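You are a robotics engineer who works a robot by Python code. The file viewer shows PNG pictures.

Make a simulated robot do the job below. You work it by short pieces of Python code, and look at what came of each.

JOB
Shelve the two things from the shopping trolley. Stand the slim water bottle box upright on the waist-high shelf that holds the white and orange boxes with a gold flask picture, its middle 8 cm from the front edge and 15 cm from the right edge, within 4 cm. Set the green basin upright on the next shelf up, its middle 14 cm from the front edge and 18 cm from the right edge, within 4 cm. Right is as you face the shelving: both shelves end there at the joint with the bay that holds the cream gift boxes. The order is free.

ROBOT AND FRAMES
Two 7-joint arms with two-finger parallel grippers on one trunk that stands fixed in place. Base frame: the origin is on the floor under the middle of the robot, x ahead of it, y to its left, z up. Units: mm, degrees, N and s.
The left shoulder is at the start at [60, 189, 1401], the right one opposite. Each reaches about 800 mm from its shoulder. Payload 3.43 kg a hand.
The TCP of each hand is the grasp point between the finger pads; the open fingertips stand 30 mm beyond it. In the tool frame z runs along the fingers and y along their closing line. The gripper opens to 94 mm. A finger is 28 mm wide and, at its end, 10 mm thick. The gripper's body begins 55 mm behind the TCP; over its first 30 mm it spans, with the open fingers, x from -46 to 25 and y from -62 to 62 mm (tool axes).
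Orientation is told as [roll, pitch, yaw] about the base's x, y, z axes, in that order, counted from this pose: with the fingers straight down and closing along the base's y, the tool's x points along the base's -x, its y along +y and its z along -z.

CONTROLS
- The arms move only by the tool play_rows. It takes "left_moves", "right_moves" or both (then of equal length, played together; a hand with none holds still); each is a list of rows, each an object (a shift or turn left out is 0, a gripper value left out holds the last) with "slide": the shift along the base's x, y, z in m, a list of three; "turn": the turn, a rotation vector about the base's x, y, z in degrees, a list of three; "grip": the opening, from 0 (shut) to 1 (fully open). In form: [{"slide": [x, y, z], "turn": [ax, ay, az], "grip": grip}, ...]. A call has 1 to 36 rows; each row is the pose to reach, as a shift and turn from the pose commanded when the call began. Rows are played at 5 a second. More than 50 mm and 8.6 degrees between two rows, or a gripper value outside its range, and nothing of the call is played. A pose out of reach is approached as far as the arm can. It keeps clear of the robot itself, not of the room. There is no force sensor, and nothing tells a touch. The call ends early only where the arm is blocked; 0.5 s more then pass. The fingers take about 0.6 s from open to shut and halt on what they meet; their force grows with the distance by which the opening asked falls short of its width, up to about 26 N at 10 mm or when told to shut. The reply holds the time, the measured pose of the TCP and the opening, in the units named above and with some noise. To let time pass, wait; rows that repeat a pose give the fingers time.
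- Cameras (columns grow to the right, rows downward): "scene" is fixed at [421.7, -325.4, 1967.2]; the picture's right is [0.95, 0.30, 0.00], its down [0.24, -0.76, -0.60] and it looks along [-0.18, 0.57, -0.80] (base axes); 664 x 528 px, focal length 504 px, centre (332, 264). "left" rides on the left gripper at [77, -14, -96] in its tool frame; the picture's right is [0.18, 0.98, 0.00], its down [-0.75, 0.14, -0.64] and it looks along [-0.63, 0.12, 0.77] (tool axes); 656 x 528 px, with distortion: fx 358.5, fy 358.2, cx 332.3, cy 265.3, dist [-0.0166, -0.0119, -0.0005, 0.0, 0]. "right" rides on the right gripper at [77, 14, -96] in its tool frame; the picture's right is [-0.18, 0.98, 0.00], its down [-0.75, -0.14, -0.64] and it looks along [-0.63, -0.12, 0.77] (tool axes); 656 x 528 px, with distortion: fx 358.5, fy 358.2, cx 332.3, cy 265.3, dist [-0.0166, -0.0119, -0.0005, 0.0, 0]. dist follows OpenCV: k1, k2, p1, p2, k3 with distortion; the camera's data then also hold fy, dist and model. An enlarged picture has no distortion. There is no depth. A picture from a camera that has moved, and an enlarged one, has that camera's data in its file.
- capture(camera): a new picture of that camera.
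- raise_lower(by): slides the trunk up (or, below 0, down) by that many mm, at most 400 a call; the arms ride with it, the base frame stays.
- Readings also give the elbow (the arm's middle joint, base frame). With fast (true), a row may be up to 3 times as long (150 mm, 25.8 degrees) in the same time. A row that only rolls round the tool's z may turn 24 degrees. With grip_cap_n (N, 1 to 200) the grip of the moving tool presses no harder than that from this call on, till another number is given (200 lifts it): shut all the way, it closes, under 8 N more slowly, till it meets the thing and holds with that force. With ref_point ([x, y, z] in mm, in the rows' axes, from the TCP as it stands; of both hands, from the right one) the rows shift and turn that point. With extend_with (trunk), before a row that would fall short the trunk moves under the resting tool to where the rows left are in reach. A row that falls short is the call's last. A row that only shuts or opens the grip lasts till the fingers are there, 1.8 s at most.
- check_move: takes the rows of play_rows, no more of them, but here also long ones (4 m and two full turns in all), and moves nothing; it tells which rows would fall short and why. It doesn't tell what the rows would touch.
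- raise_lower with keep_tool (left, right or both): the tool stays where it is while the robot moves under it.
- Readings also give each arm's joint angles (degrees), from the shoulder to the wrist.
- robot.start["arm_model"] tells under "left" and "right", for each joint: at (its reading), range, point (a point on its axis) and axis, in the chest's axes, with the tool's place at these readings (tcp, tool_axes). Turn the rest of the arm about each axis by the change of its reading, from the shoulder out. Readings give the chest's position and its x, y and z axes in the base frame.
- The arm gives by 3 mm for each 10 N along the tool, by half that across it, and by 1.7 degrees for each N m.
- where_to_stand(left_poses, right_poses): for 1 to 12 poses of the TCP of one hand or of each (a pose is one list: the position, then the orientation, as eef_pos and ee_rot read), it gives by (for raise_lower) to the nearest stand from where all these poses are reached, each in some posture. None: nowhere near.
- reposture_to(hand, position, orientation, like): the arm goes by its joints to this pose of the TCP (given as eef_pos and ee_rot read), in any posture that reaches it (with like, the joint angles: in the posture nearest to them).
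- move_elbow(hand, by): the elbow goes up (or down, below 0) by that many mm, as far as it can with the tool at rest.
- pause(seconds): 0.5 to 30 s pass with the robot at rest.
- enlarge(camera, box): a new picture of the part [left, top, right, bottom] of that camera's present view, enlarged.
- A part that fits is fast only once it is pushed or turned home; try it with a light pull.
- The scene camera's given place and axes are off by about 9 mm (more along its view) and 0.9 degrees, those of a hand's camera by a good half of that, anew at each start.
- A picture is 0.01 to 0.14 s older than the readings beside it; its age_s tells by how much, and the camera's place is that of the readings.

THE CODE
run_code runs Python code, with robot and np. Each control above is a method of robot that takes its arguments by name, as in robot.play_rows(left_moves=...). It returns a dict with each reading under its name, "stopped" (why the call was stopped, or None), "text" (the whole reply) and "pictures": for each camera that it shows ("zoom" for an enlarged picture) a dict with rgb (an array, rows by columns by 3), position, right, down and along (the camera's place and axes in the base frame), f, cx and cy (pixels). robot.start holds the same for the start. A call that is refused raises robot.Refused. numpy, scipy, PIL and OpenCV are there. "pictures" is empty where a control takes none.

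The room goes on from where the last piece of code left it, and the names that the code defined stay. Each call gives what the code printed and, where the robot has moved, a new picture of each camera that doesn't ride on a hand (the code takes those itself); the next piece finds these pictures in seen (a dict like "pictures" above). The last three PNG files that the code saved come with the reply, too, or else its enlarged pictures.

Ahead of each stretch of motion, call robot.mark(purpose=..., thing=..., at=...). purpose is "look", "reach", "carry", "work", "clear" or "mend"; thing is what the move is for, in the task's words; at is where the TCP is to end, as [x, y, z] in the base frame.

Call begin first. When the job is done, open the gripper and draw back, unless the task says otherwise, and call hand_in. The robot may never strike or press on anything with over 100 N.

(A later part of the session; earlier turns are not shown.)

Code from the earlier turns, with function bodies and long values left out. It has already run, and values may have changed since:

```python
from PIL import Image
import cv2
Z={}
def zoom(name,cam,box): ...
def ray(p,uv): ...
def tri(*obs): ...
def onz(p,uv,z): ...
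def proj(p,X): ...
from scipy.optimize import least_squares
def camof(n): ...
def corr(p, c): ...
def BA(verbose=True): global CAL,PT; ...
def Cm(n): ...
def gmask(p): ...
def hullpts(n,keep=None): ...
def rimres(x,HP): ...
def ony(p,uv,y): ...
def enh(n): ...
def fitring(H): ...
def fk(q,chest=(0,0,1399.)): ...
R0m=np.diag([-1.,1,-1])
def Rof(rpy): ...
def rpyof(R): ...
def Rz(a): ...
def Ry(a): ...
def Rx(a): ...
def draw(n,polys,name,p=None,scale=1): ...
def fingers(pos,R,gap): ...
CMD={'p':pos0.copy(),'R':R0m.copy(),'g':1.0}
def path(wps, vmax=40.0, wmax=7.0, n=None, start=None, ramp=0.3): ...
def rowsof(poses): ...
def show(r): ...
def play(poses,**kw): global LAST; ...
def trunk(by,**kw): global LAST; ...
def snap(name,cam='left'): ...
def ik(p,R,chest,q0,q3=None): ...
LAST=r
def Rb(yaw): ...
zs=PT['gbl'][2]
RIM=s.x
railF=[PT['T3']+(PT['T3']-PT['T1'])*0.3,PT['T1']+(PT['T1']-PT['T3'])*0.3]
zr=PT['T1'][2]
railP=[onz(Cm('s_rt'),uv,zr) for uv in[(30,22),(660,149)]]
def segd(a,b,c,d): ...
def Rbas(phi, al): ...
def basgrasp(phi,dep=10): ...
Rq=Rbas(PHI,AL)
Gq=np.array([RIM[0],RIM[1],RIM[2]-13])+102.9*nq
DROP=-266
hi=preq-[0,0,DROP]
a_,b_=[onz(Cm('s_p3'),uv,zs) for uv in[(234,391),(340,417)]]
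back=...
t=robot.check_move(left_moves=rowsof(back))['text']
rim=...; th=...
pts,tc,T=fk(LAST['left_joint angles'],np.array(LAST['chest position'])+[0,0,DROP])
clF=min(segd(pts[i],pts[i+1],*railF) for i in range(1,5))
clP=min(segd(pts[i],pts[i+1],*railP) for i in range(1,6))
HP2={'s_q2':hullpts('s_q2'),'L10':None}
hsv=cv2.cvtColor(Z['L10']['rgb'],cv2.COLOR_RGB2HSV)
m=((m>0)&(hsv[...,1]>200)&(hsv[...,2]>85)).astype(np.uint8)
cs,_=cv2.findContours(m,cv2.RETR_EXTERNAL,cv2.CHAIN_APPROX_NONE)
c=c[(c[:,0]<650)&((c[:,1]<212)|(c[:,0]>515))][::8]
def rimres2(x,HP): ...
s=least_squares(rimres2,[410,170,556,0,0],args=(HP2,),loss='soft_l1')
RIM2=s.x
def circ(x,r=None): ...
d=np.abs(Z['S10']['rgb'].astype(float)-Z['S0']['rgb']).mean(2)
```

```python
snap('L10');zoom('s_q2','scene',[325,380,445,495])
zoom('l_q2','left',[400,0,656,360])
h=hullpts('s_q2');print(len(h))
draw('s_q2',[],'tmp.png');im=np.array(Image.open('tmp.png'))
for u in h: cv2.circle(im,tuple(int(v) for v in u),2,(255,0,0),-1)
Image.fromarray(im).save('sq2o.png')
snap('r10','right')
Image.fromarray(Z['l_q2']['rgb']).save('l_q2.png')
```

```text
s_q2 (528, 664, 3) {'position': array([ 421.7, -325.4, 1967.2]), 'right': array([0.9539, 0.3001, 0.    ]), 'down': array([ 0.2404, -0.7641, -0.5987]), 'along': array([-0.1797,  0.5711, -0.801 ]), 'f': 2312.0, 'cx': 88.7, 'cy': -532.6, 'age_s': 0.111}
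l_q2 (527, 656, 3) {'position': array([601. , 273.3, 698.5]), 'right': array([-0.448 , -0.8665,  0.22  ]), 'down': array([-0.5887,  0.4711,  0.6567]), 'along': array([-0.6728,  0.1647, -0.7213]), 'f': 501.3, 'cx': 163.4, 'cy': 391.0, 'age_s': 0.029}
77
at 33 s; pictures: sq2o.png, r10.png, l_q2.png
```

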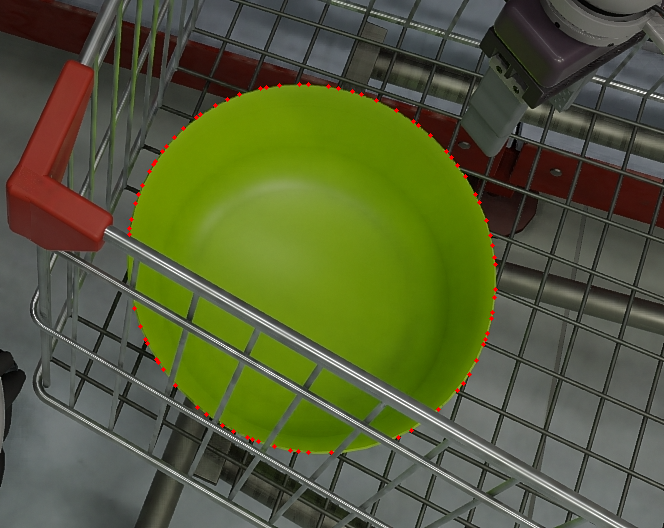

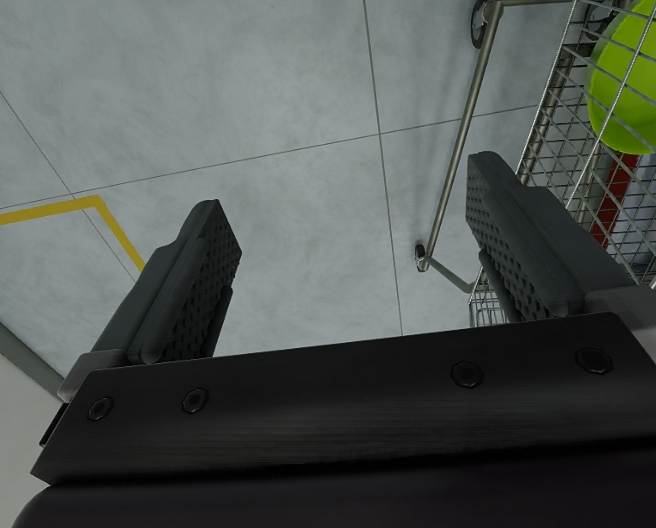

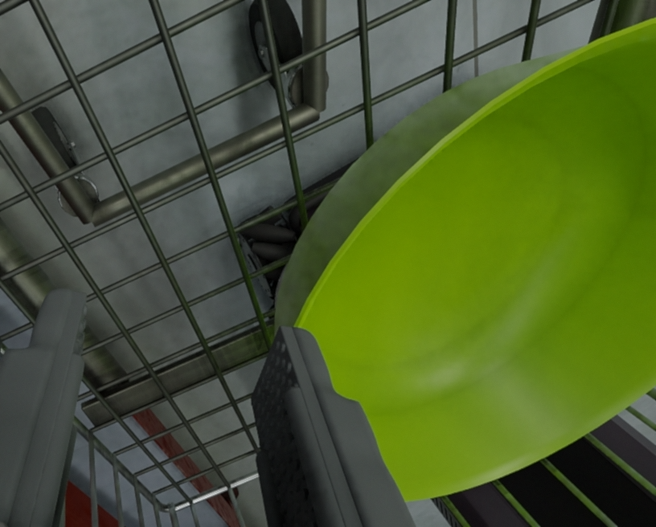

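```python
hsv=cv2.cvtColor(cv2.GaussianBlur(Z['l_q2']['rgb'],(0,0),1),cv2.COLOR_RGB2HSV)
m=(hsv[...,0]>28)&(hsv[...,0]<50)&(hsv[...,1]>190)&(hsv[...,2]>75)
pts=[]
for u in range(305,655,12):
    v=np.where(m[:,u])[0];pts.append((u,v.min()-0.5))
    if u>415: pts.append((u,v[v<505].max()+0.5))
HP2={'s_q2':h,'l_q2':np.array(pts)}
s=least_squares(rimres2,[410,170,556,0,0],args=(HP2,),loss='soft_l1');print(s.x.round(3),np.abs(s.fun).mean(),np.abs(s.fun).max());RIM2=s.x
s=least_squares(rimres,[410,170,556,111],args=(HP2,),loss='soft_l1');print('level',s.x.round(1),np.abs(s.fun).mean(),np.abs(s.fun).max());RIM3=s.x
c=np.array([*RIM3[:3],0,0])
draw('l_q2',[(circ(c,RIM3[3]),(255,0,0)),(circ(c-[0,0,49,0,0],91),(0,0,255)),(circ(c-[0,0,69,0,0],69),(255,0,255))],'lq2o.png')
print('wall foot outside',[ (lambda o,d:[ (round(z),round(np.hypot(*(o+d*(z-o[2])/d[2]-c[:3])[:2]),1)) for z in(495,505,515,525)])(*ray(Cm('l_q2'),uv)) for uv in[(277,295),(330,192),(400,123),(470,81)]])
```

```text
[ 4.12496e+02  1.67989e+02  5.59165e+02 -5.10000e-02  6.00000e-03] 4.963472847471924 95.18958212308198
level [412.1 168.5 557.3 110.7] 6.250753778235998 92.8276515846685
wall foot outside [[(495, np.float64(80.9)), (505, np.float64(85.8)), (515, np.float64(91.2)), (525, np.float64(97.1))], [(495, np.float64(77.1)), (505, np.float64(84.4)), (515, np.float64(91.7)), (525, np.float64(99.0))], [(495, np.float64(78.9)), (505, np.float64(85.2)), (515, np.float64(91.7)), (525, np.float64(98.4))], [(495, np.float64(82.8)), (505, np.float64(86.8)), (515, np.float64(91.4)), (525, np.float64(96.7))]]
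at 33 s; pictures: lq2o.png
```

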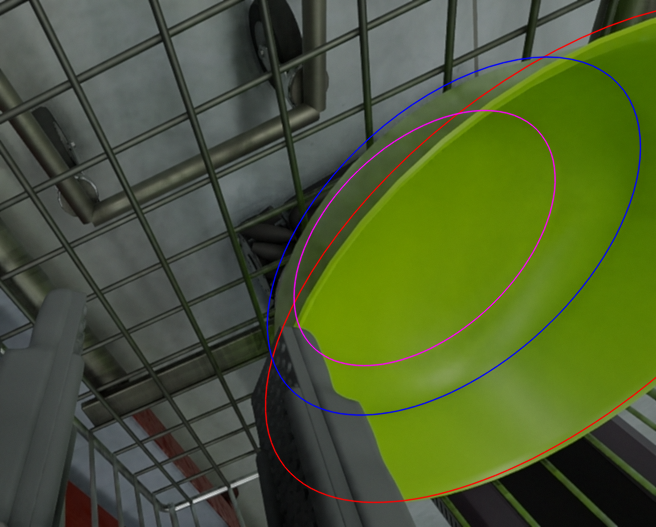

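```python
G_=cv2.GaussianBlur(Z['l_q2']['rgb'].astype(float),(0,0),1.0);gm=G_[...,1]-G_[...,2]
pts=[]
for u in range(303,655,12):
    v=np.where(gm[:,u]>85)[0];pts.append((u,v.min()-0.5))
    if u>415:
        v=np.where(gm[:503,u]>60)[0];run=np.split(v,np.where(np.diff(v)>1)[0]+1);run=max(run,key=len);pts.append((u,run.max()+0.5))
HP2={'s_q2':h,'l_q2':np.array(pts)}
s=least_squares(rimres2,[410,170,556,0,0],args=(HP2,),loss='soft_l1');print(s.x.round(3),np.abs(s.fun).mean(),np.abs(s.fun).max());RIM2=s.x
s=least_squares(rimres,[410,170,556,111],args=(HP2,),loss='soft_l1');print('level',s.x.round(1),np.abs(s.fun).mean(),np.abs(s.fun).max());RIM3=s.x
c=np.array([*RIM3[:3],0,0])
draw('l_q2',[(circ(c,RIM3[3]),(255,0,0)),(circ(RIM2),(0,0,255))],'lq2o.png')
im=np.array(Image.open('lq2o.png'))
for u in pts: cv2.circle(im,tuple(int(v) for v in u),2,(255,255,255),-1)
Image.fromarray(im).save('lq2o.png')
```

```text
[ 4.12768e+02  1.67112e+02  5.61691e+02 -2.40000e-02  7.00000e-03] 0.4401269680857742 1.9561425629192541
level [412.5 167.5 559.9 110.8] 1.0584707394695627 2.8625664363034673
at 33 s; pictures: lq2o.png
```

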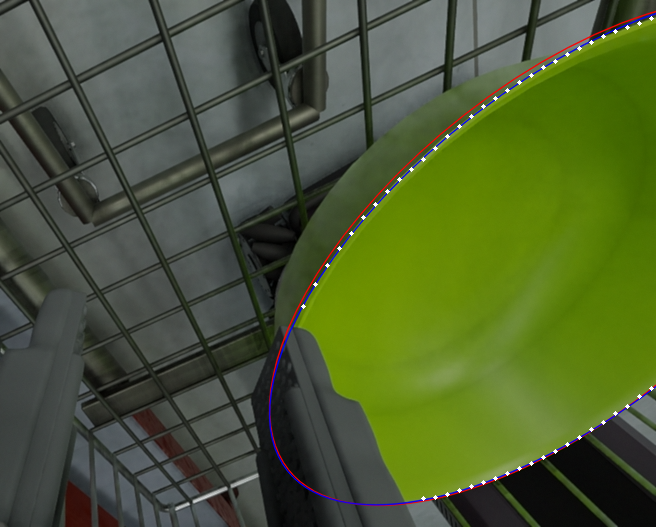

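```python
RIM=np.array([412.7,167.3,561.5,111.6])
ch=np.array(LAST['chest position']);qn=np.array(LAST['left_joint angles'])
def gq(phi,al):
    n=np.array([np.cos(np.radians(phi)),np.sin(np.radians(phi)),0]);R=Rbas(phi,al)
    mid=np.array([RIM[0],RIM[1],RIM[2]-21])+n*(110.3-21*np.tan(np.radians(23.3)))
    return mid-8*R[:,2],R
for phi,al in[(52,18),(52,21),(52,23),(58,20),(58,23),(64,23),(70,23)]:
    G,R=gq(phi,al);out=[]
    for P in(G-62*R[:,2],G):
        q,e=ik(P,R,ch,qn,q3=20);pts,_,_=fk(q,ch)
        cl=min(segd(pts[i],pts[i+1],*railF) for i in range(1,5))
        out.append((q.round(0).tolist(),round(float(e),1),round(cl),pts[5].round(0).tolist()))
    print(phi,al,G.round(0),out)
```

```text
52 18 [477. 249. 548.] [([15.0, 70.0, 20.0, 58.0, 14.0, 48.0, 116.0], 0.0, 158, [527.0, 314.0, 802.0]), ([14.0, 78.0, 20.0, 53.0, 16.0, 44.0, 115.0], 0.0, 121, [516.0, 299.0, 743.0])]
52 21 [477. 249. 548.] [([16.0, 72.0, 20.0, 52.0, 15.0, 54.0, 115.0], 0.0, 148, [536.0, 325.0, 797.0]), ([14.0, 81.0, 20.0, 48.0, 17.0, 49.0, 115.0], 0.0, 111, [522.0, 307.0, 739.0])]
52 23 [477. 250. 548.] [([17.0, 80.0, 5.0, 60.0, 16.0, 55.0, 114.0], 0.2, 145, [541.0, 331.0, 794.0]), ([15.0, 82.0, 20.0, 45.0, 17.0, 53.0, 114.0], 0.0, 103, [526.0, 313.0, 737.0])]
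58 20 [468. 255. 548.] [([18.0, 69.0, 20.0, 59.0, 17.0, 48.0, 117.0], 0.0, 154, [516.0, 333.0, 799.0]), ([16.0, 78.0, 20.0, 55.0, 19.0, 44.0, 116.0], 0.0, 118, [505.0, 315.0, 741.0])]
58 23 [468. 256. 548.] [([19.0, 72.0, 20.0, 54.0, 18.0, 53.0, 116.0], 0.0, 145, [523.0, 344.0, 794.0]), ([17.0, 80.0, 20.0, 51.0, 20.0, 49.0, 115.0], 0.0, 110, [511.0, 324.0, 737.0])]
64 23 [458. 261. 548.] [([21.0, 70.0, 20.0, 60.0, 21.0, 49.0, 117.0], 0.0, 145, [504.0, 355.0, 794.0]), ([18.0, 78.0, 20.0, 56.0, 23.0, 45.0, 116.0], 0.0, 113, [494.0, 333.0, 737.0])]
70 23 [448. 265. 548.] [([22.0, 68.0, 20.0, 66.0, 24.0, 45.0, 118.0], 0.0, 135, [484.0, 363.0, 794.0]), ([20.0, 77.0, 20.0, 61.0, 27.0, 41.0, 116.0], 0.0, 113, [476.0, 341.0, 737.0])]
at 33 s; pictures: none, as the robot has not moved
```

```python
Gq,Rq=gq(52,22)
off=np.array([1.5,1.2,0.5])  # the arm settles this much short of its aim here
Ri=Rbas(52,18)
ps=path([(Gq-60*Ri[:,2]+off,Ri,0.55),(Gq-30*Rq[:,2]+off,Rbas(52,21),0.52),(Gq+off,Rq,0.45)],vmax=20,wmax=4)
for p,R,gg in ps: print(p.round(0),rpyof(R).round(0),round(gg,2))
t=robot.check_move(left_moves=rowsof(ps))['text'];print(t)
if 'every row' in t:
    robot.mark(purpose='reach',thing='green basin',at=Gq.round(0).tolist())
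    play(ps);snap('L11')
    draw('L11',[(circ(np.array([*RIM[:3],0,0])),(255,0,0))],'L11o.png',scale=2)
    zoom('s_q3','scene',[325,350,485,495])
```

```text
[519. 292. 609.] [ 13.   0. 142.] 0.55
[512. 286. 609.] [ 14.   0. 142.] 0.55
[502. 276. 608.] [ 16.   0. 142.] 0.55
[490. 265. 605.] [ 18.   0. 142.] 0.55
[487. 262. 589.] [ 20.   0. 142.] 0.54
[485. 258. 572.] [ 21.   0. 142.] 0.51
[481. 254. 559.] [ 22.   0. 142.] 0.48
[479. 252. 551.] [ 22.   0. 142.] 0.46
[478. 251. 548.] [ 22.  -0. 142.] 0.45
every row is in reach
{'stopped': None, 'time_s': 34.9, 'left_eef_pos': [476.5, 248.5, 546.0], 'left_ee_rot': [22.0, -0.1, 141.9], 'left_finger_gap': 42.7, 'left_joint angles': [14.6, 79.8, 23.4, 43.9, 16.8, 51.9, 114.6], 'left_elbow': [352.9, 263.8, 945.5], 'chest position': [1.5, 0.0, 988.9], 'right_eef_pos': [314.2, -253.6, 954.6]}
aim [478.4 250.7 548.4] [ 22.  -0. 142.]
s_q3 (528, 664, 3) {'position': array([ 421.7, -325.4, 1967.2]), 'right': array([0.9539, 0.3001, 0.    ]), 'down': array([ 0.2404, -0.7641, -0.5987]), 'along': array([-0.1797,  0.5711, -0.801 ]), 'f': 1833.7, 'cx': 66.2, 'cy': -313.2, 'age_s': 0.128}
at 35 s; pictures: scene, L11.png, L11o.png, s_q3.png
```

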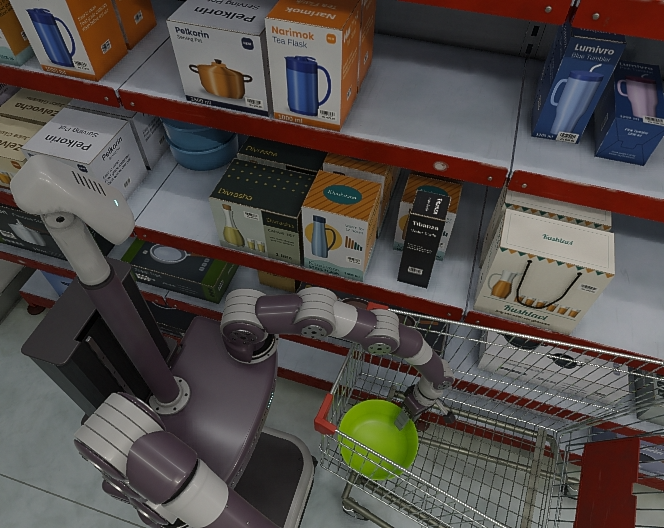

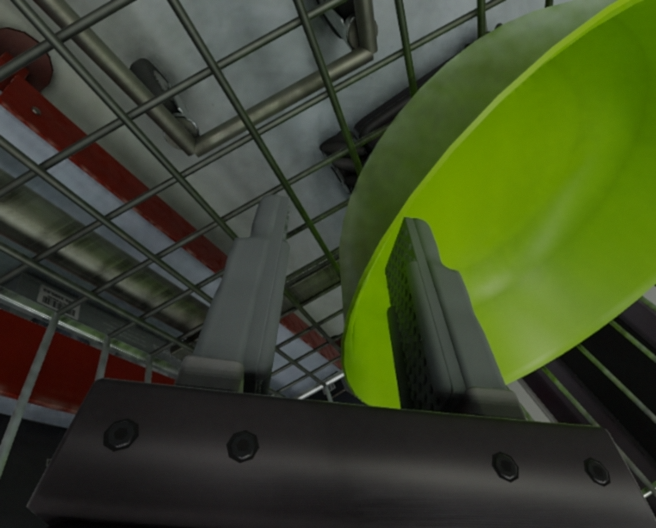

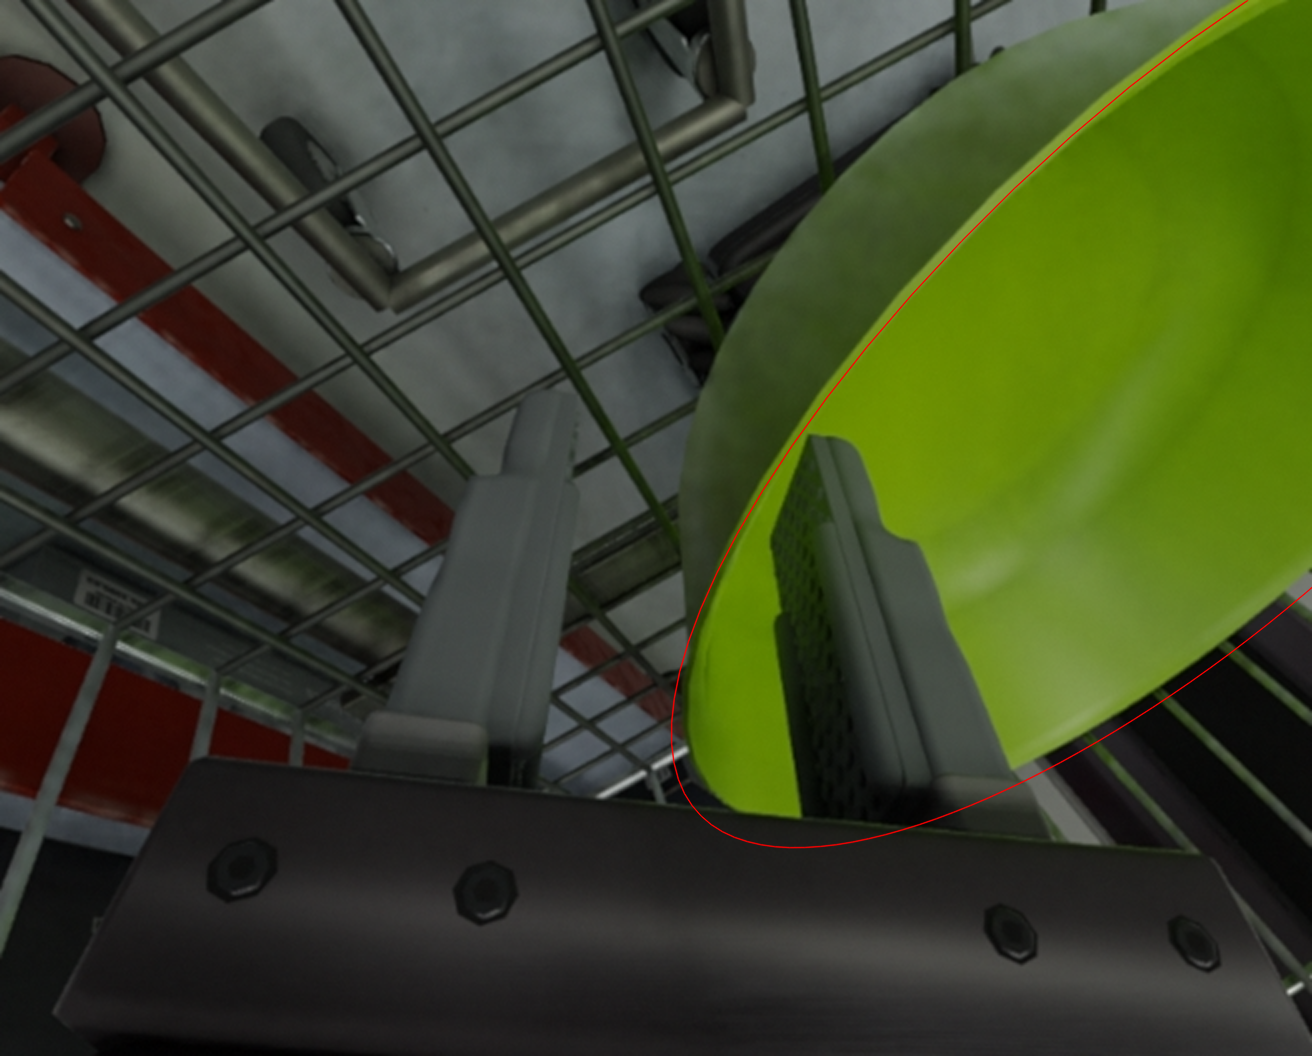

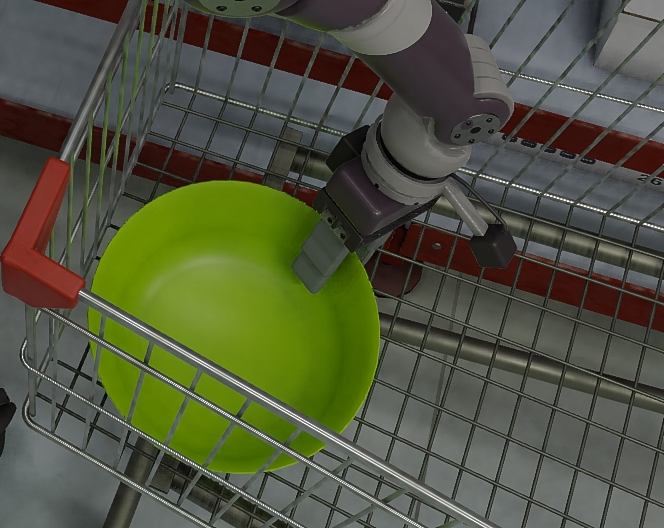

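```python
zoom('l_q3','left',[320,0,656,420]);zoom('s_q4','scene',[325,380,445,495])
def edgepts(n,guess,half=14,excl=None):
    # rim edge: the strongest outward fall of green along the normal of the guessed outline
    p=Cm(n);G_=cv2.GaussianBlur(Z[n]['rgb'].astype(np.float32),(0,0),1.0);gm=G_[...,1]-G_[...,2]
    C=np.array([proj(p,X) for X in guess]);cen=C.mean(0);out=[];H,W=gm.shape
    for i in range(1,len(C)-1):
        t=C[i+1]-C[i-1];nn=np.array([t[1],-t[0]])/np.linalg.norm(t)
        if nn@(C[i]-cen)<0: nn=-nn
        s=np.arange(-half,half+.1,.5);S=C[i]+s[:,None]*nn
        if S.min()<2 or S[:,0].max()>W-3 or S[:,1].max()>H-3: continue
        v=cv2.remap(gm,S[:,0].astype(np.float32)[None],S[:,1].astype(np.float32)[None],cv2.INTER_LINEAR)[0]
        d=v[:-4]-v[4:];k=d.argmax()
        if d[k]>15 and not(excl and excl(S[k+2])): out.append(S[k+2])
    return np.array(out)
th=np.linspace(0,2*np.pi,160)
gs=circ(np.array([*RIM[:3],0,0]))
HP3={'l_q3':edgepts('l_q3',gs,22),'s_q4':edgepts('s_q4',gs,16)}
s=least_squares(rimres2,[410,167,558,0,0],args=(HP3,),loss='cauchy');print(s.x.round(3),np.median(np.abs(s.fun)));RIM2=s.x
for n in HP3:
    draw(n,[(circ(RIM2),(255,0,0))],n+'o.png');im=np.array(Image.open(n+'o.png'))
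    for u in HP3[n]: cv2.circle(im,tuple(int(v) for v in u),2,(255,255,255),-1)
    Image.fromarray(im).save(n+'o.png')
pm=np.array(LAST['left_eef_pos']);Rm=Rof(LAST['left_ee_rot'])
C=np.array(circ(RIM2));k=np.linalg.norm(C-pm,axis=1).argmin();print('rim in tool',Rm.T@(C[k]-pm))
```

```text
l_q3 (527, 656, 3) {'position': array([568.2, 241.4, 629. ]), 'right': array([-0.4181, -0.8306,  0.368 ]), 'down': array([-0.525 ,  0.5515,  0.6482]), 'along': array([-0.7413,  0.0777, -0.6666]), 'f': 429.9, 'cx': 233.6, 'cy': 335.3, 'age_s': 0.046}
s_q4 (528, 664, 3) {'position': array([ 421.7, -325.4, 1967.2]), 'right': array([0.9539, 0.3001, 0.    ]), 'down': array([ 0.2404, -0.7641, -0.5987]), 'along': array([-0.1797,  0.5711, -0.801 ]), 'f': 2312.0, 'cx': 88.7, 'cy': -532.6, 'age_s': 0.128}
[4.07578e+02 1.64001e+02 5.55005e+02 7.00000e-03 2.00000e-03] 0.2235735626801869
rim in tool [ 1.95216075  0.79616138 -8.64733313]
at 35 s; pictures: s_q4.png, l_q3o.png, s_q4o.png
```

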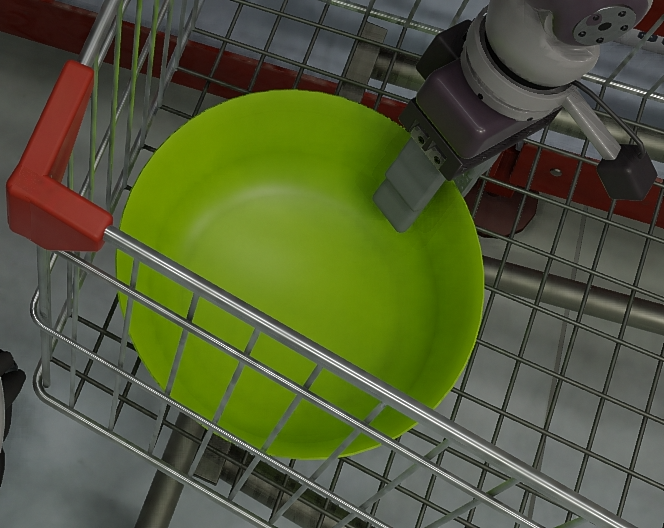

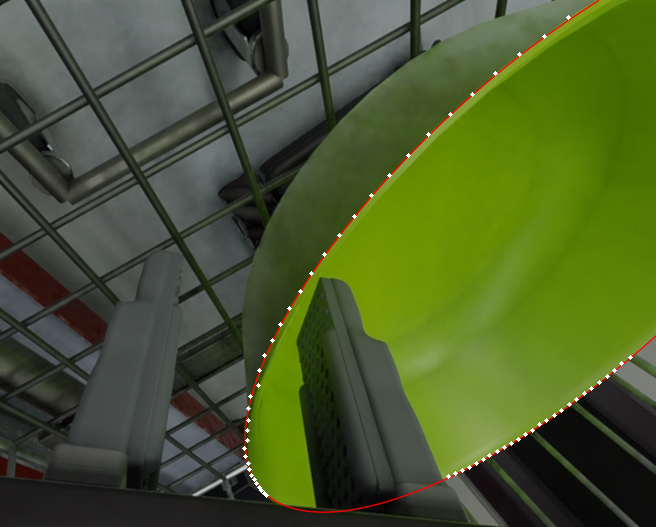

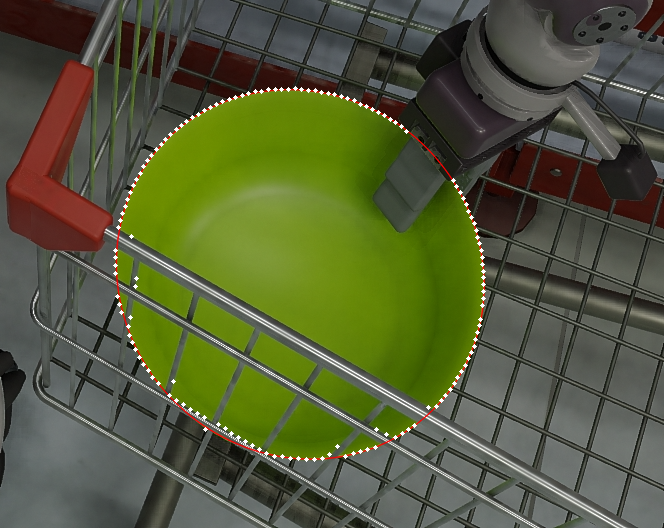

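```python
RIM=np.array([407.6,164.0,555.0,111.6])
pq=CMD['p']+Rq@np.array([0,2,5.])
play([(CMD['p']+Rq@np.array([0,1,3.]),Rq,0.35),(pq,Rq,0.25),(pq,Rq,0.0)])
snap('L12');zoom('l_q4','left',[320,0,656,420]);zoom('s_q5','scene',[325,380,445,495])
def fitrim(names,x0,half=20):
    H={n:edgepts(n,circ(x0),half) for n in names}
    s=least_squares(rimres2,x0,args=(H,),loss='cauchy');x=s.x
    H={n:edgepts(n,circ(x),6) for n in names}
    s=least_squares(rimres2,x,args=(H,),loss='cauchy');x=s.x
    print('rim',x[:3].round(1),'tilt',np.degrees(x[3:]).round(1),'res',np.median(np.abs(s.fun)).round(2),{n:len(H[n]) for n in H})
    for n in names: draw(n,[(circ(x),(255,0,0))],n+'o.png')
    return x
RIM2=fitrim(['l_q4','s_q5'],RIM2)
```

```text
{'stopped': None, 'time_s': 36.2, 'left_eef_pos': [473.5, 244.9, 543.2], 'left_ee_rot': [22.1, 0.0, 141.8], 'left_finger_gap': 7.2, 'left_joint angles': [14.3, 79.8, 23.8, 44.2, 17.1, 51.2, 114.6], 'left_elbow': [353.7, 263.4, 947.7], 'chest position': [1.3, -0.1, 988.9], 'right_eef_pos': [314.1, -253.7, 954.6]}
aim [476.1 247.7 544.5] [ 22.   0. 142.]
l_q4 (527, 656, 3) {'position': array([565.9, 238.1, 625.2]), 'right': array([-0.4188, -0.829 ,  0.3706]), 'down': array([-0.523 ,  0.5538,  0.6479]), 'along': array([-0.7424,  0.0775, -0.6654]), 'f': 429.9, 'cx': 233.6, 'cy': 335.3, 'age_s': 0.042}
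s_q5 (528, 664, 3) {'position': array([ 421.7, -325.4, 1967.2]), 'right': array([0.9539, 0.3001, 0.    ]), 'down': array([ 0.2404, -0.7641, -0.5987]), 'along': array([-0.1797,  0.5711, -0.801 ]), 'f': 2312.0, 'cx': 88.7, 'cy': -532.6, 'age_s': 0.091}
rim [409.2 166.1 555.4] tilt [0.9 0.8] res 0.25 {'l_q4': 60, 's_q5': 138}
at 36 s; pictures: scene, s_q5.png, l_q4o.png, s_q5o.png
```

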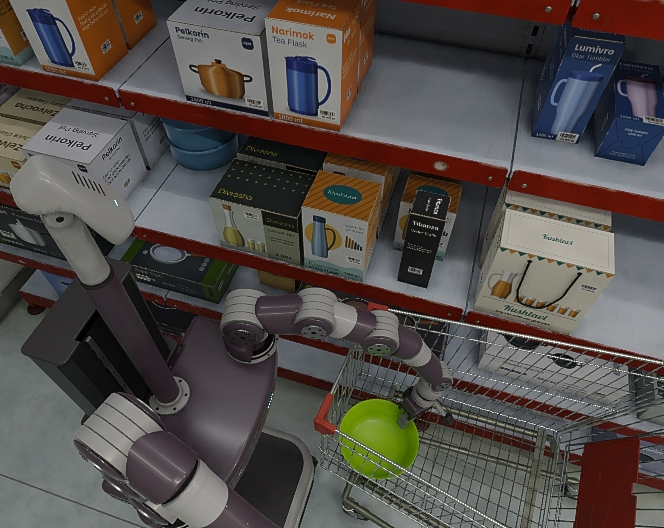

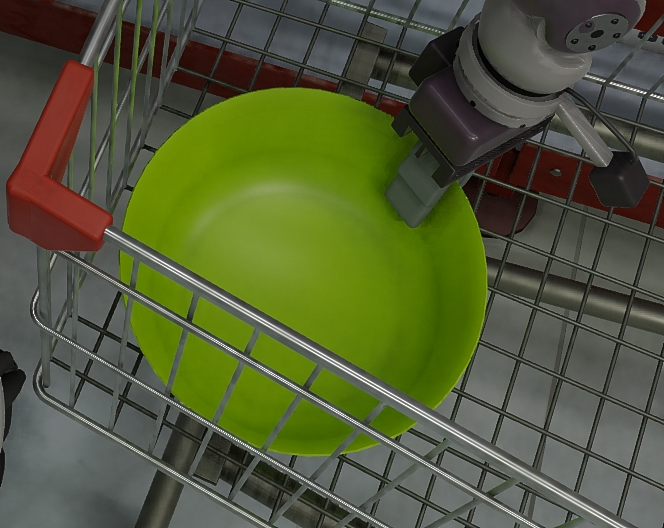

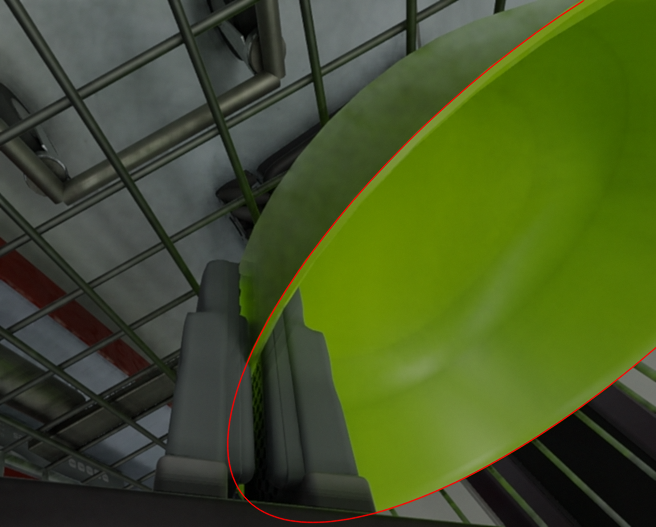

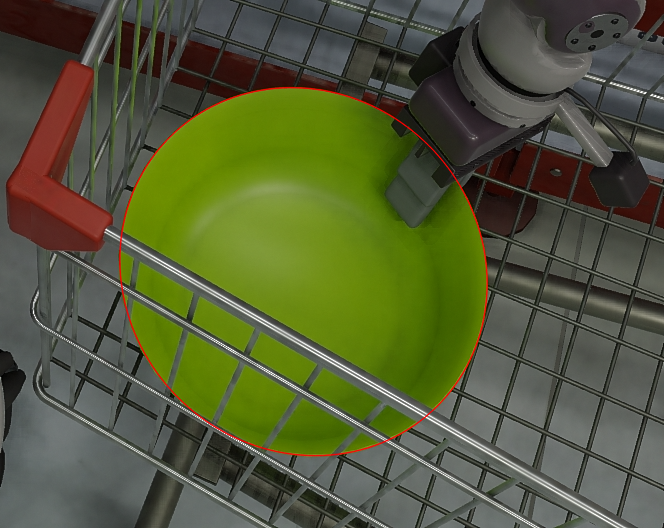

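```python
pm=np.array(LAST['left_eef_pos']);Rm=Rof(LAST['left_ee_rot'])
def inhand(x):
    pm=np.array(LAST['left_eef_pos']);Rm=Rof(LAST['left_ee_rot']);n=np.array([x[3],x[4],1.]);n/=np.linalg.norm(n)
    return Rm.T@(x[:3]-pm),Rm.T@n
def predict(cl,nl):
    pm=np.array(LAST['left_eef_pos']);Rm=Rof(LAST['left_ee_rot']);n=Rm@nl
    return np.array([*(pm+Rm@cl),n[0]/n[2],n[1]/n[2]])
cl,nl=inhand(RIM2);print(cl,nl)
R1_=Rbas(54,20.5);c1=np.array([437,180,592.]);p1=c1-R1_@cl+[2.5,2.5,1];print(p1)
ps=path([(CMD['p']+[4,2,18],Rbas(52.3,21.7),0.),(p1,R1_,0.)],vmax=16,wmax=4)
t=robot.check_move(left_moves=rowsof(ps))['text'];print(len(ps),t)
if 'every row' in t:
    robot.mark(purpose='carry',thing='green basin',at=[368,630,1275])
    play(ps)
    zoom('l_q5','left',[320,0,656,420]);zoom('s_q6','scene',[330,370,460,495])
    RIM2=fitrim(['l_q5','s_q6'],predict(cl,nl));print(inhand(RIM2))
    C=np.array(circ(RIM2));C2=C.copy();C2[:,2]=zr
    u=(PT['T1']-PT['T3'])[:2];u/=np.linalg.norm(u);print('gap to front rail axis',((C[:,:2]-PT['T3'][:2])@[u[1],-u[0]]).min())
```

```text
[-1.845239   98.82633401 26.96004886] [ 0.00394887  0.3565657  -0.9342619 ]
[500.95250161 263.94280409 583.64301635]
7 every row is in reach
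{'stopped': None, 'time_s': 37.9, 'left_eef_pos': [499.2, 262.8, 582.2], 'left_ee_rot': [20.6, -0.2, 144.2], 'left_finger_gap': 7.2, 'left_joint angles': [15.3, 77.5, 17.7, 48.5, 15.7, 53.7, 117.6], 'left_elbow': [359.3, 270.8, 972.8], 'chest position': [1.2, 0.8, 987.4], 'right_eef_pos': [314.3, -253.4, 954.7]}
aim [501.  263.9 583.6] [ 20.5   0.  144. ]
l_q5 (527, 656, 3) {'position': array([587.9, 256.9, 665.8]), 'right': array([-0.387 , -0.8554,  0.3443]), 'down': array([-0.5547,  0.5143,  0.6541]), 'along': array([-0.7366,  0.0621, -0.6735]), 'f': 429.9, 'cx': 233.6, 'cy': 335.3, 'age_s': 0.02}
s_q6 (528, 664, 3) {'position': array([ 421.7, -325.4, 1967.2]), 'right': array([0.9539, 0.3001, 0.    ]), 'down': array([ 0.2404, -0.7641, -0.5987]), 'along': array([-0.1797,  0.5711, -0.801 ]), 'f': 2127.1, 'cx': 65.9, 'cy': -447.7, 'age_s': 0.069}
rim [436.8 179.9 592.4] tilt [-0.3 -0.9] res 0.18 {'l_q5': 61, 's_q6': 139}
(array([ -2.16172797, 100.70648468,  26.92854011]), array([ 0.00181065,  0.36594964, -0.93063289]))
gap to front rail axis 36.2154222691633
at 38 s; pictures: scene, s_q6.png, l_q5o.png, s_q6o.png
```

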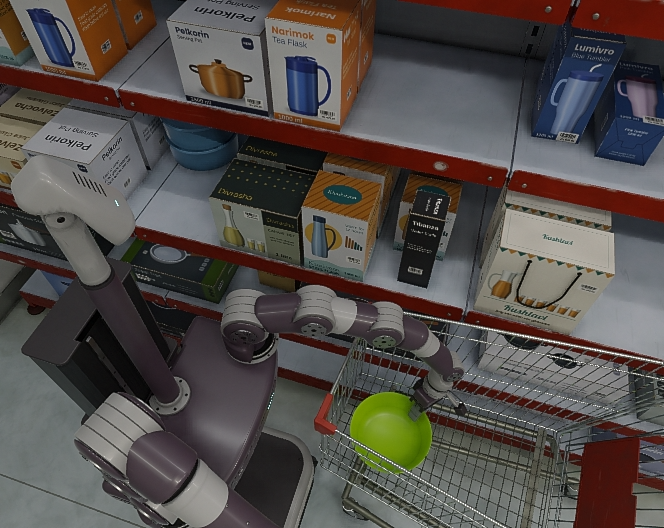

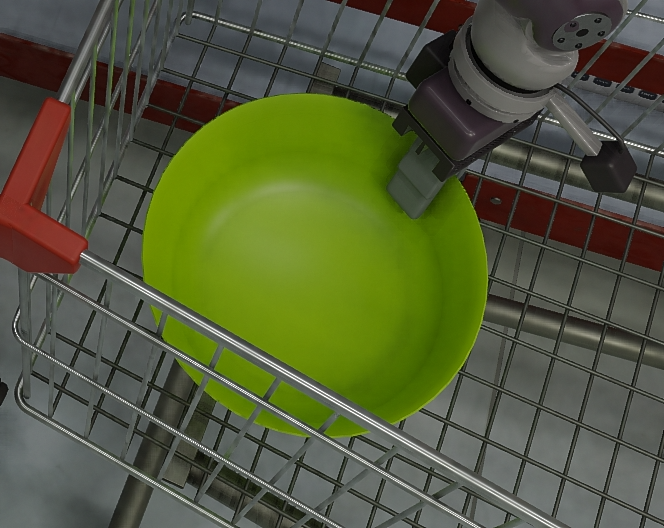

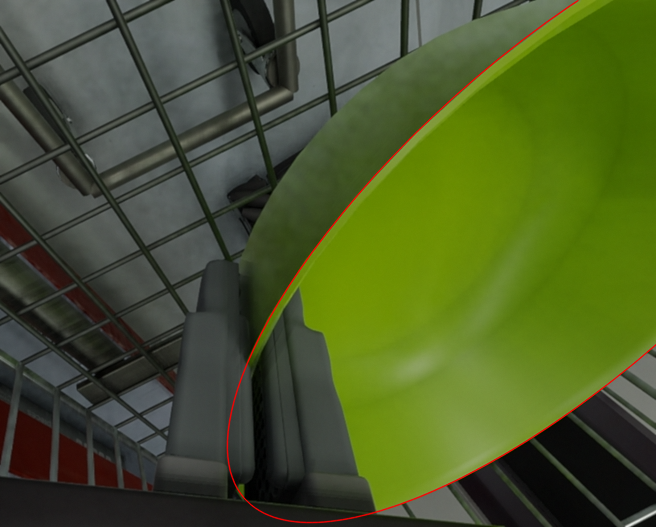

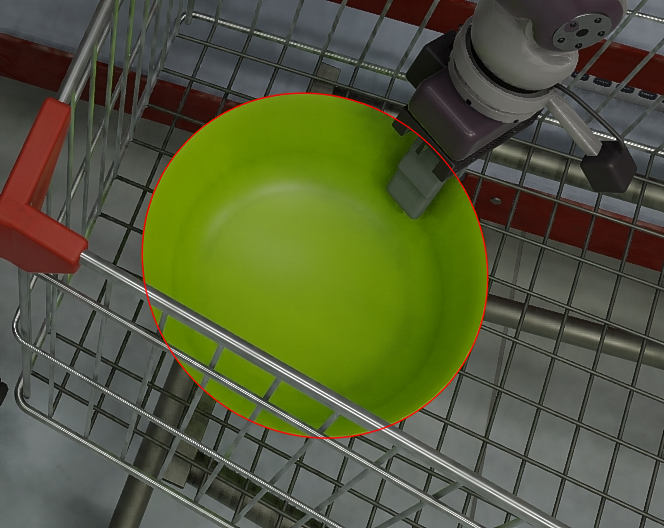

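```python
cl,nl=inhand(RIM2)
zoom('s_up','scene',[320,0,620,230])
trunk(400)
zoom('l_q6','left',[320,0,656,420]);snap('S11','scene')
x0=predict(cl,nl);u=proj(Cm('S11'),x0[:3]);zoom('s_q7','scene',[int(u[0]-85),int(u[1]-85),int(u[0]+85),min(528,int(u[1]+85))])
RIM2=fitrim(['l_q6','s_q7'],x0);print(inhand(RIM2))
Image.fromarray(Z['s_up']['rgb']).save('s_up.png')
```

```text
s_up (528, 664, 3) {'position': array([ 421.7, -325.4, 1967.2]), 'right': array([0.9539, 0.3001, 0.    ]), 'down': array([ 0.2404, -0.7641, -0.5987]), 'along': array([-0.1797,  0.5711, -0.801 ]), 'f': 1114.6, 'cx': 26.6, 'cy': 584.3, 'age_s': 0.069}
{'stopped': None, 'time_s': 43.1, 'left_eef_pos': [499.7, 263.7, 982.7], 'left_ee_rot': [20.6, -0.2, 144.2], 'left_finger_gap': 7.2, 'left_joint angles': [15.4, 77.6, 17.5, 48.5, 15.7, 53.7, 117.6], 'left_elbow': [360.3, 270.3, 1370.9], 'chest position': [3.6, 0.5, 1385.9], 'right_eef_pos': [314.5, -253.7, 1353.2]}
aim [501.  263.9 983.6]
l_q6 (527, 656, 3) {'position': array([ 590.9,  257.7, 1065.9]), 'right': array([-0.3882, -0.8546,  0.345 ]), 'down': array([-0.5553,  0.5156,  0.6526]), 'along': array([-0.7356,  0.0617, -0.6746]), 'f': 429.9, 'cx': 233.6, 'cy': 335.3, 'age_s': 0.041}
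s_q7 (528, 664, 3) {'position': array([ 421.7, -325.4, 1967.2]), 'right': array([0.9539, 0.3001, 0.    ]), 'down': array([ 0.2404, -0.7641, -0.5987]), 'along': array([-0.1797,  0.5711, -0.801 ]), 'f': 1564.0, 'cx': 92.8, 'cy': -49.7, 'age_s': 0.123}
rim [439.1 182.4 992.4] tilt [-0.5 -0.7] res 0.33 {'l_q6': 61, 's_q7': 151}
(array([-1.63204662, 98.35923313, 26.62523013]), array([-0.00275643,  0.36551378, -0.93080185]))
at 43 s; pictures: scene, l_q6o.png, s_q7o.png, s_up.png
```

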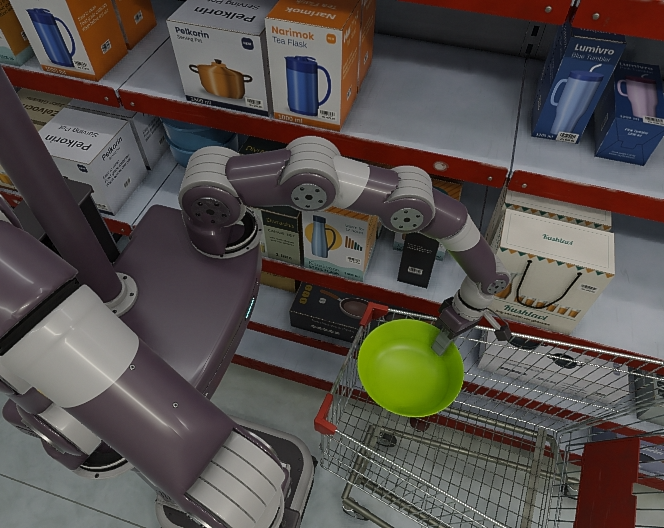

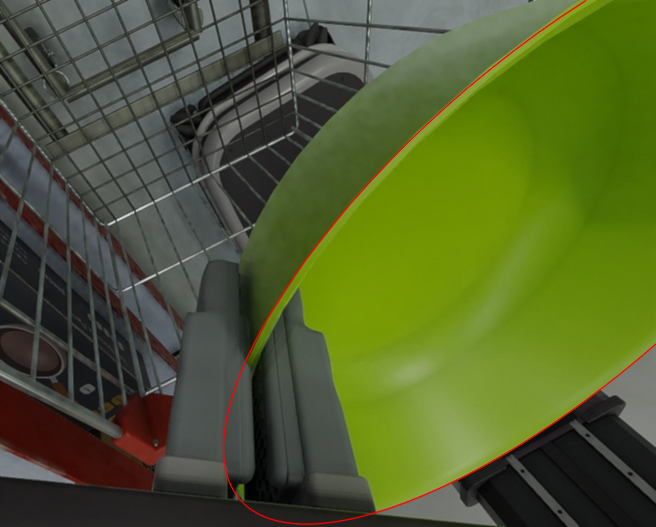

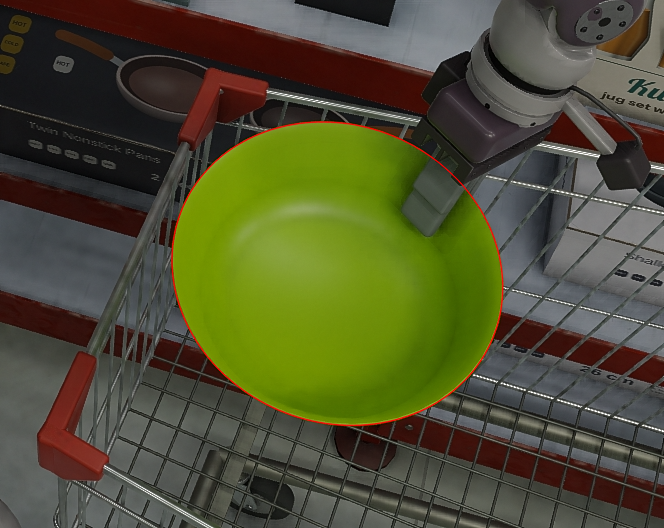

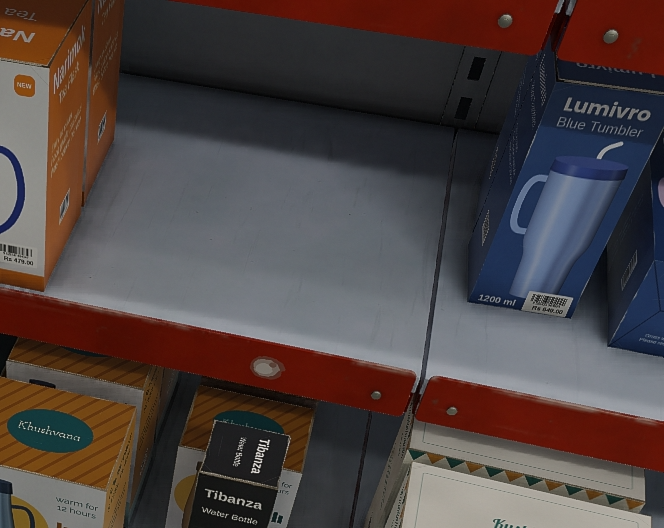

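```python
print('beam top',[ony(Cm('s_up'),uv,592) for uv in[(0,284),(200,329),(405,371)]])
print('mid bolt',ony(Cm('s_p1'),(382,488),455),'upper bolt',ony(Cm('s_up'),(376,395),590),'top bolt',ony(Cm('s_up'),(505,21),590))
print('top beam bottom',[ony(Cm('s_up'),uv,592) for uv in[(300,19),(530,55)]])
for zz in(1218,1222):print(zz,'joint',[onz(Cm('s_up'),uv,zz) for uv in[(421,385),(440,240),(457,128)]],'edge',[onz(Cm('s_up'),uv,zz) for uv in[(0,284),(200,329),(405,371)]],'narimok',onz(Cm('s_up'),(45,290),zz))
print('beam top in L0',[ony(Cm('l_sh'),uv,592) for uv in [(656,205),(470,443)]])
cl=np.array([-2,99.5,26.8]);ALV=21.4
ch=np.array(LAST['chest position']);q=np.array(LAST['left_joint angles'])
def bp(c,phi,al=ALV):
    R=Rbas(phi,al);return (np.array(c,float)-R@cl,R,0.)
ZU=1221;HB=69
wp=[bp([400,200,1005],28,20.5),bp([385,225,1030],-10,20.5),bp([390,265,1110],-50),bp([388,335,1230],-78),bp([380,440,1312],-90),bp([374,580,1322],-90),bp([369,700,1312],-90),bp([369,730,ZU+HB+12],-90)]
ps=path(wp,vmax=38,wmax=7.6);print(len(ps))
print(robot.check_move(left_moves=rowsof(ps))['text'])
for p,R,gg in ps:
    q,e=ik(p,R,ch,q,q3=20);pts,_,_=fk(q,ch);print((p+R@cl).round(0),rpyof(R).round(0),q.round(0),round(e,1),'wrist',pts[5].round(0))
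```

```text
beam top [array([ 109.3,  592. , 1224.2]), array([ 324.6,  592. , 1217.7]), array([ 531.9,  592. , 1216.5])]
mid bolt [512.4 455.  805.5] upper bolt [ 512.6  590.  1180.7] top bolt [ 513.7  590.  1559.2]
top beam bottom [array([ 363.6,  592. , 1537.9]), array([ 539.7,  592. , 1536.4])]
1218 joint [array([ 548.6,  574.3, 1218. ]), array([ 547.7,  819.2, 1218. ]), array([ 549.5, 1057.9, 1218. ])] edge [array([ 106.7,  599.7, 1218. ]), array([ 324.7,  591.7, 1218. ]), array([ 531.7,  590.1, 1218. ])] narimok [ 155.2  604.4 1218. ]
1222 joint [array([ 547.9,  569.5, 1222. ]), array([ 547. ,  813.1, 1222. ]), array([ 548.8, 1050.5, 1222. ])] edge [array([ 108.4,  594.8, 1222. ]), array([ 325.2,  586.8, 1222. ]), array([ 531. ,  585.2, 1222. ])] narimok [ 156.6  599.5 1222. ]
beam top in L0 [array([ 266.5,  592. , 1220.9]), array([ 389.3,  592. , 1219.1])]
33
every row is in reach
[437. 183. 994.] [ 20.   0. 143.] [ 15.  76.  20.  47.  15.  54. 117.] 0.0 wrist [ 544.  320. 1176.]
[430. 185. 995.] [ 21.  -0. 139.] [ 15.  76.  20.  47.  14.  55. 115.] 0.0 wrist [ 546.  315. 1178.]
[420. 189. 998.] [ 20.   0. 133.] [ 14.  78.  16.  50.  12.  55. 111.] 0.0 wrist [ 549.  306. 1180.]
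[ 409.  194. 1001.] [ 20.   0. 126.] [ 12.  78.  12.  54.  10.  55. 106.] 0.1 wrist [ 552.  294. 1184.]
[ 400.  200. 1005.] [ 20.   0. 118.] [ 11.  79.   9.  57.   7.  55. 102.] 0.1 wrist [ 555.  280. 1187.]
[ 394.  205. 1009.] [ 20.   0. 111.] [ 9. 79.  7. 59.  5. 55. 98.] 0.2 wrist [ 557.  265. 1191.]
[ 389.  209. 1013.] [ 20.   0. 103.] [ 7. 79.  6. 61.  3. 55. 95.] 0.2 wrist [ 559.  247. 1195.]
[ 386.  213. 1017.] [21.  0. 96.] [ 5. 77.  7. 61.  1. 55. 91.] 0.2 wrist [ 560.  229. 1199.]
[ 385.  217. 1022.] [20.  0. 89.] [ 3. 75. 10. 61. -2. 55. 87.] 0.1 wrist [ 559.  211. 1205.]
[ 385.  224. 1029.] [20.  0. 81.] [ 1. 72. 14. 59. -4. 55. 84.] 0.1 wrist [ 557.  195. 1211.]
[ 385.  231. 1037.] [21. -0. 74.] [-1. 67. 20. 58. -6. 55. 80.] 0.0 wrist [ 553.  181. 1219.]
[ 386.  238. 1048.] [21. -0. 67.] [-3. 64. 20. 62. -9. 53. 76.] 0.0 wrist [ 546.  167. 1230.]
[ 386.  245. 1062.] [21. -0. 59.] [ -4.  61.  20.  67. -12.  52.  72.] 0.0 wrist [ 537.  154. 1243.]
[ 387.  252. 1079.] [21. -0. 52.] [ -6.  57.  20.  72. -15.  50.  69.] 0.0 wrist [ 525.  142. 1259.]
[ 389.  260. 1097.] [21. -0. 45.] [ -7.  53.  20.  77. -18.  48.  66.] 0.0 wrist [ 512.  132. 1277.]
[ 391.  269. 1118.] [21.  0. 37.] [ -8.  48.  20.  83. -21.  46.  62.] 0.0 wrist [ 496.  126. 1298.]
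[ 391.  283. 1145.] [21.  0. 30.] [ -8.  42.  20.  90. -24.  44.  58.] 0.0 wrist [ 478.  128. 1324.]
[ 390.  300. 1176.] [21.  0. 23.] [ -8.  35.  20.  97. -28.  42.  53.] 0.0 wrist [ 457.  136. 1355.]
[ 389.  319. 1207.] [21.  0. 16.] [ -6.  28.  20. 103. -31.  41.  48.] 0.0 wrist [ 437.  149. 1387.]
[ 388.  340. 1237.] [21. -0. 11.] [ -4.  21.  20. 108. -32.  41.  41.] 0.0 wrist [ 419.  166. 1416.]
[ 386.  364. 1264.] [21. -0.  6.] [ -0.  15.  20. 111. -33.  41.  33.] 0.0 wrist [ 404.  188. 1443.]
[ 384.  391. 1288.] [21. -0.  3.] [  4.  10.  20. 113. -33.  42.  25.] 0.0 wrist [ 391.  214. 1468.]
[ 381.  422. 1307.] [21. -0.  0.] [ 10.   7.  20. 113. -33.  41.  16.] 0.0 wrist [ 381.  244. 1486.]
[ 379.  457. 1314.] [21.  0. -0.] [ 16.   6.  20. 111. -32.  41.   8.] 0.0 wrist [ 377.  280. 1494.]
[ 377.  494. 1318.] [21.  0. -0.] [ 22.   8.  20. 109. -32.  40.   2.] 0.0 wrist [ 375.  317. 1498.]
[ 376.  530. 1321.] [21.  0. -0.] [ 28.   9.  20. 105. -31.  39.  -5.] 0.0 wrist [ 374.  353. 1500.]
[ 375.  567. 1322.] [21.  0. -0.] [ 33.  12.  20. 100. -29.  39. -12.] 0.0 wrist [ 372.  390. 1501.]
[ 373.  604. 1322.] [21.  0. -0.] [ 38.  15.  20.  95. -27.  39. -18.] 0.0 wrist [ 371.  427. 1501.]
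[ 371.  641. 1319.] [21.  0. -0.] [ 42.  19.  20.  90. -25.  40. -24.] 0.0 wrist [ 369.  463. 1499.]
[ 369.  677. 1315.] [21.  0. -0.] [ 46.  23.  20.  83. -23.  41. -30.] 0.0 wrist [ 367.  500. 1495.]
[ 369.  707. 1310.] [21.  0. -0.] [ 48.  27.  20.  76. -21.  42. -34.] 0.0 wrist [ 367.  530. 1490.]
[ 369.  724. 1304.] [21.  0. -0.] [ 50.  30.  20.  72. -20.  43. -36.] 0.0 wrist [ 367.  547. 1484.]
[ 369.  730. 1302.] [21.  0. -0.] [ 50.  31.  20.  71. -20.  43. -37.] 0.0 wrist [ 367.  553. 1482.]
at 43 s; pictures: scene
```

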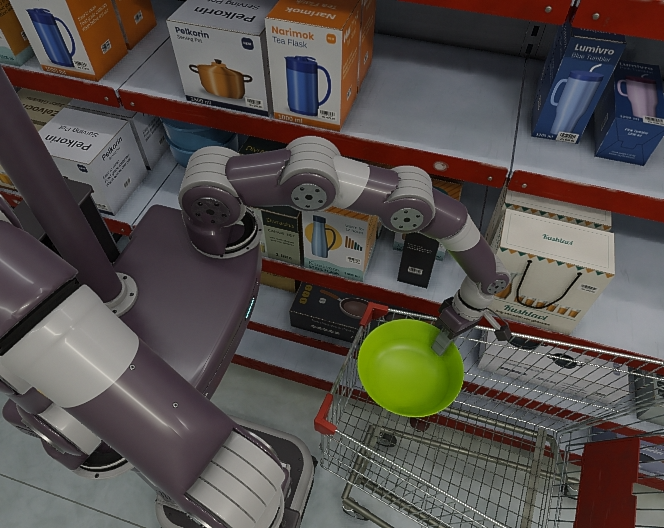

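```python
ZU=1219
wp=[bp([400,200,1005],28,19.5),bp([385,225,1030],-10,19.5),bp([390,265,1110],-50,21),bp([388,335,1230],-78),bp([380,440,1310],-90),bp([374,580,1316],-90),bp([370,690,1307],-90),bp([370,730,ZU+HB+11],-90)]
ps=path(wp,vmax=38,wmax=7.6);print(len(ps))
t=robot.check_move(left_moves=rowsof(ps))['text'];print(t)
if 'every row' in t:
    robot.mark(purpose='carry',thing='green basin',at=bp([368,730,ZU+HB],-90)[0].round(0).tolist())
    play(ps)
    snap('L13');zoom('l_q7','left',[320,0,656,420]);zoom('s_q8','scene',[340,0,560,190])
    RIM2=fitrim(['l_q7','s_q8'],predict(cl,nl));print(inhand(RIM2))
    Image.fromarray(Z['L13']['rgb']).save('L13.png')
```

```text
32
every row is in reach
{'stopped': None, 'time_s': 50.5, 'left_eef_pos': [367.6, 625.9, 1286.6], 'left_ee_rot': [21.4, 0.2, 0.2], 'left_finger_gap': 7.2, 'left_joint angles': [49.7, 36.1, 9.2, 78.9, -21.1, 41.3, -35.4], 'left_elbow': [208.3, 365.7, 1600.6], 'chest position': [1.6, 0.4, 1387.0], 'right_eef_pos': [315.2, -250.5, 1353.0]}
aim [ 368.   627.6 1287.6] [21.4  0.  -0. ]
l_q7 (527, 656, 3) {'position': array([ 291.3,  578.8, 1370.1]), 'right': array([-0.1867,  0.9149,  0.358 ]), 'down': array([ 0.7565, -0.0987,  0.6466]), 'along': array([ 0.6269,  0.3915, -0.6736]), 'f': 429.9, 'cx': 233.6, 'cy': 335.3, 'age_s': 0.032}
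s_q8 (528, 664, 3) {'position': array([ 421.7, -325.4, 1967.2]), 'right': array([0.9539, 0.3001, 0.    ]), 'down': array([ 0.2404, -0.7641, -0.5987]), 'along': array([-0.1797,  0.5711, -0.801 ]), 'f': 1399.4, 'cx': 4.1, 'cy': 733.6, 'age_s': 0.081}
rim [ 368.1  729.1 1298.4] tilt [0.4 0.2] res 0.42 {'l_q7': 45, 's_q8': 78}
(array([ -0.8033668 , 100.43439868,  26.66554729]), array([-0.00288401,  0.36737935, -0.93006672]))
at 51 s; pictures: scene, l_q7o.png, s_q8o.png, L13.png
```

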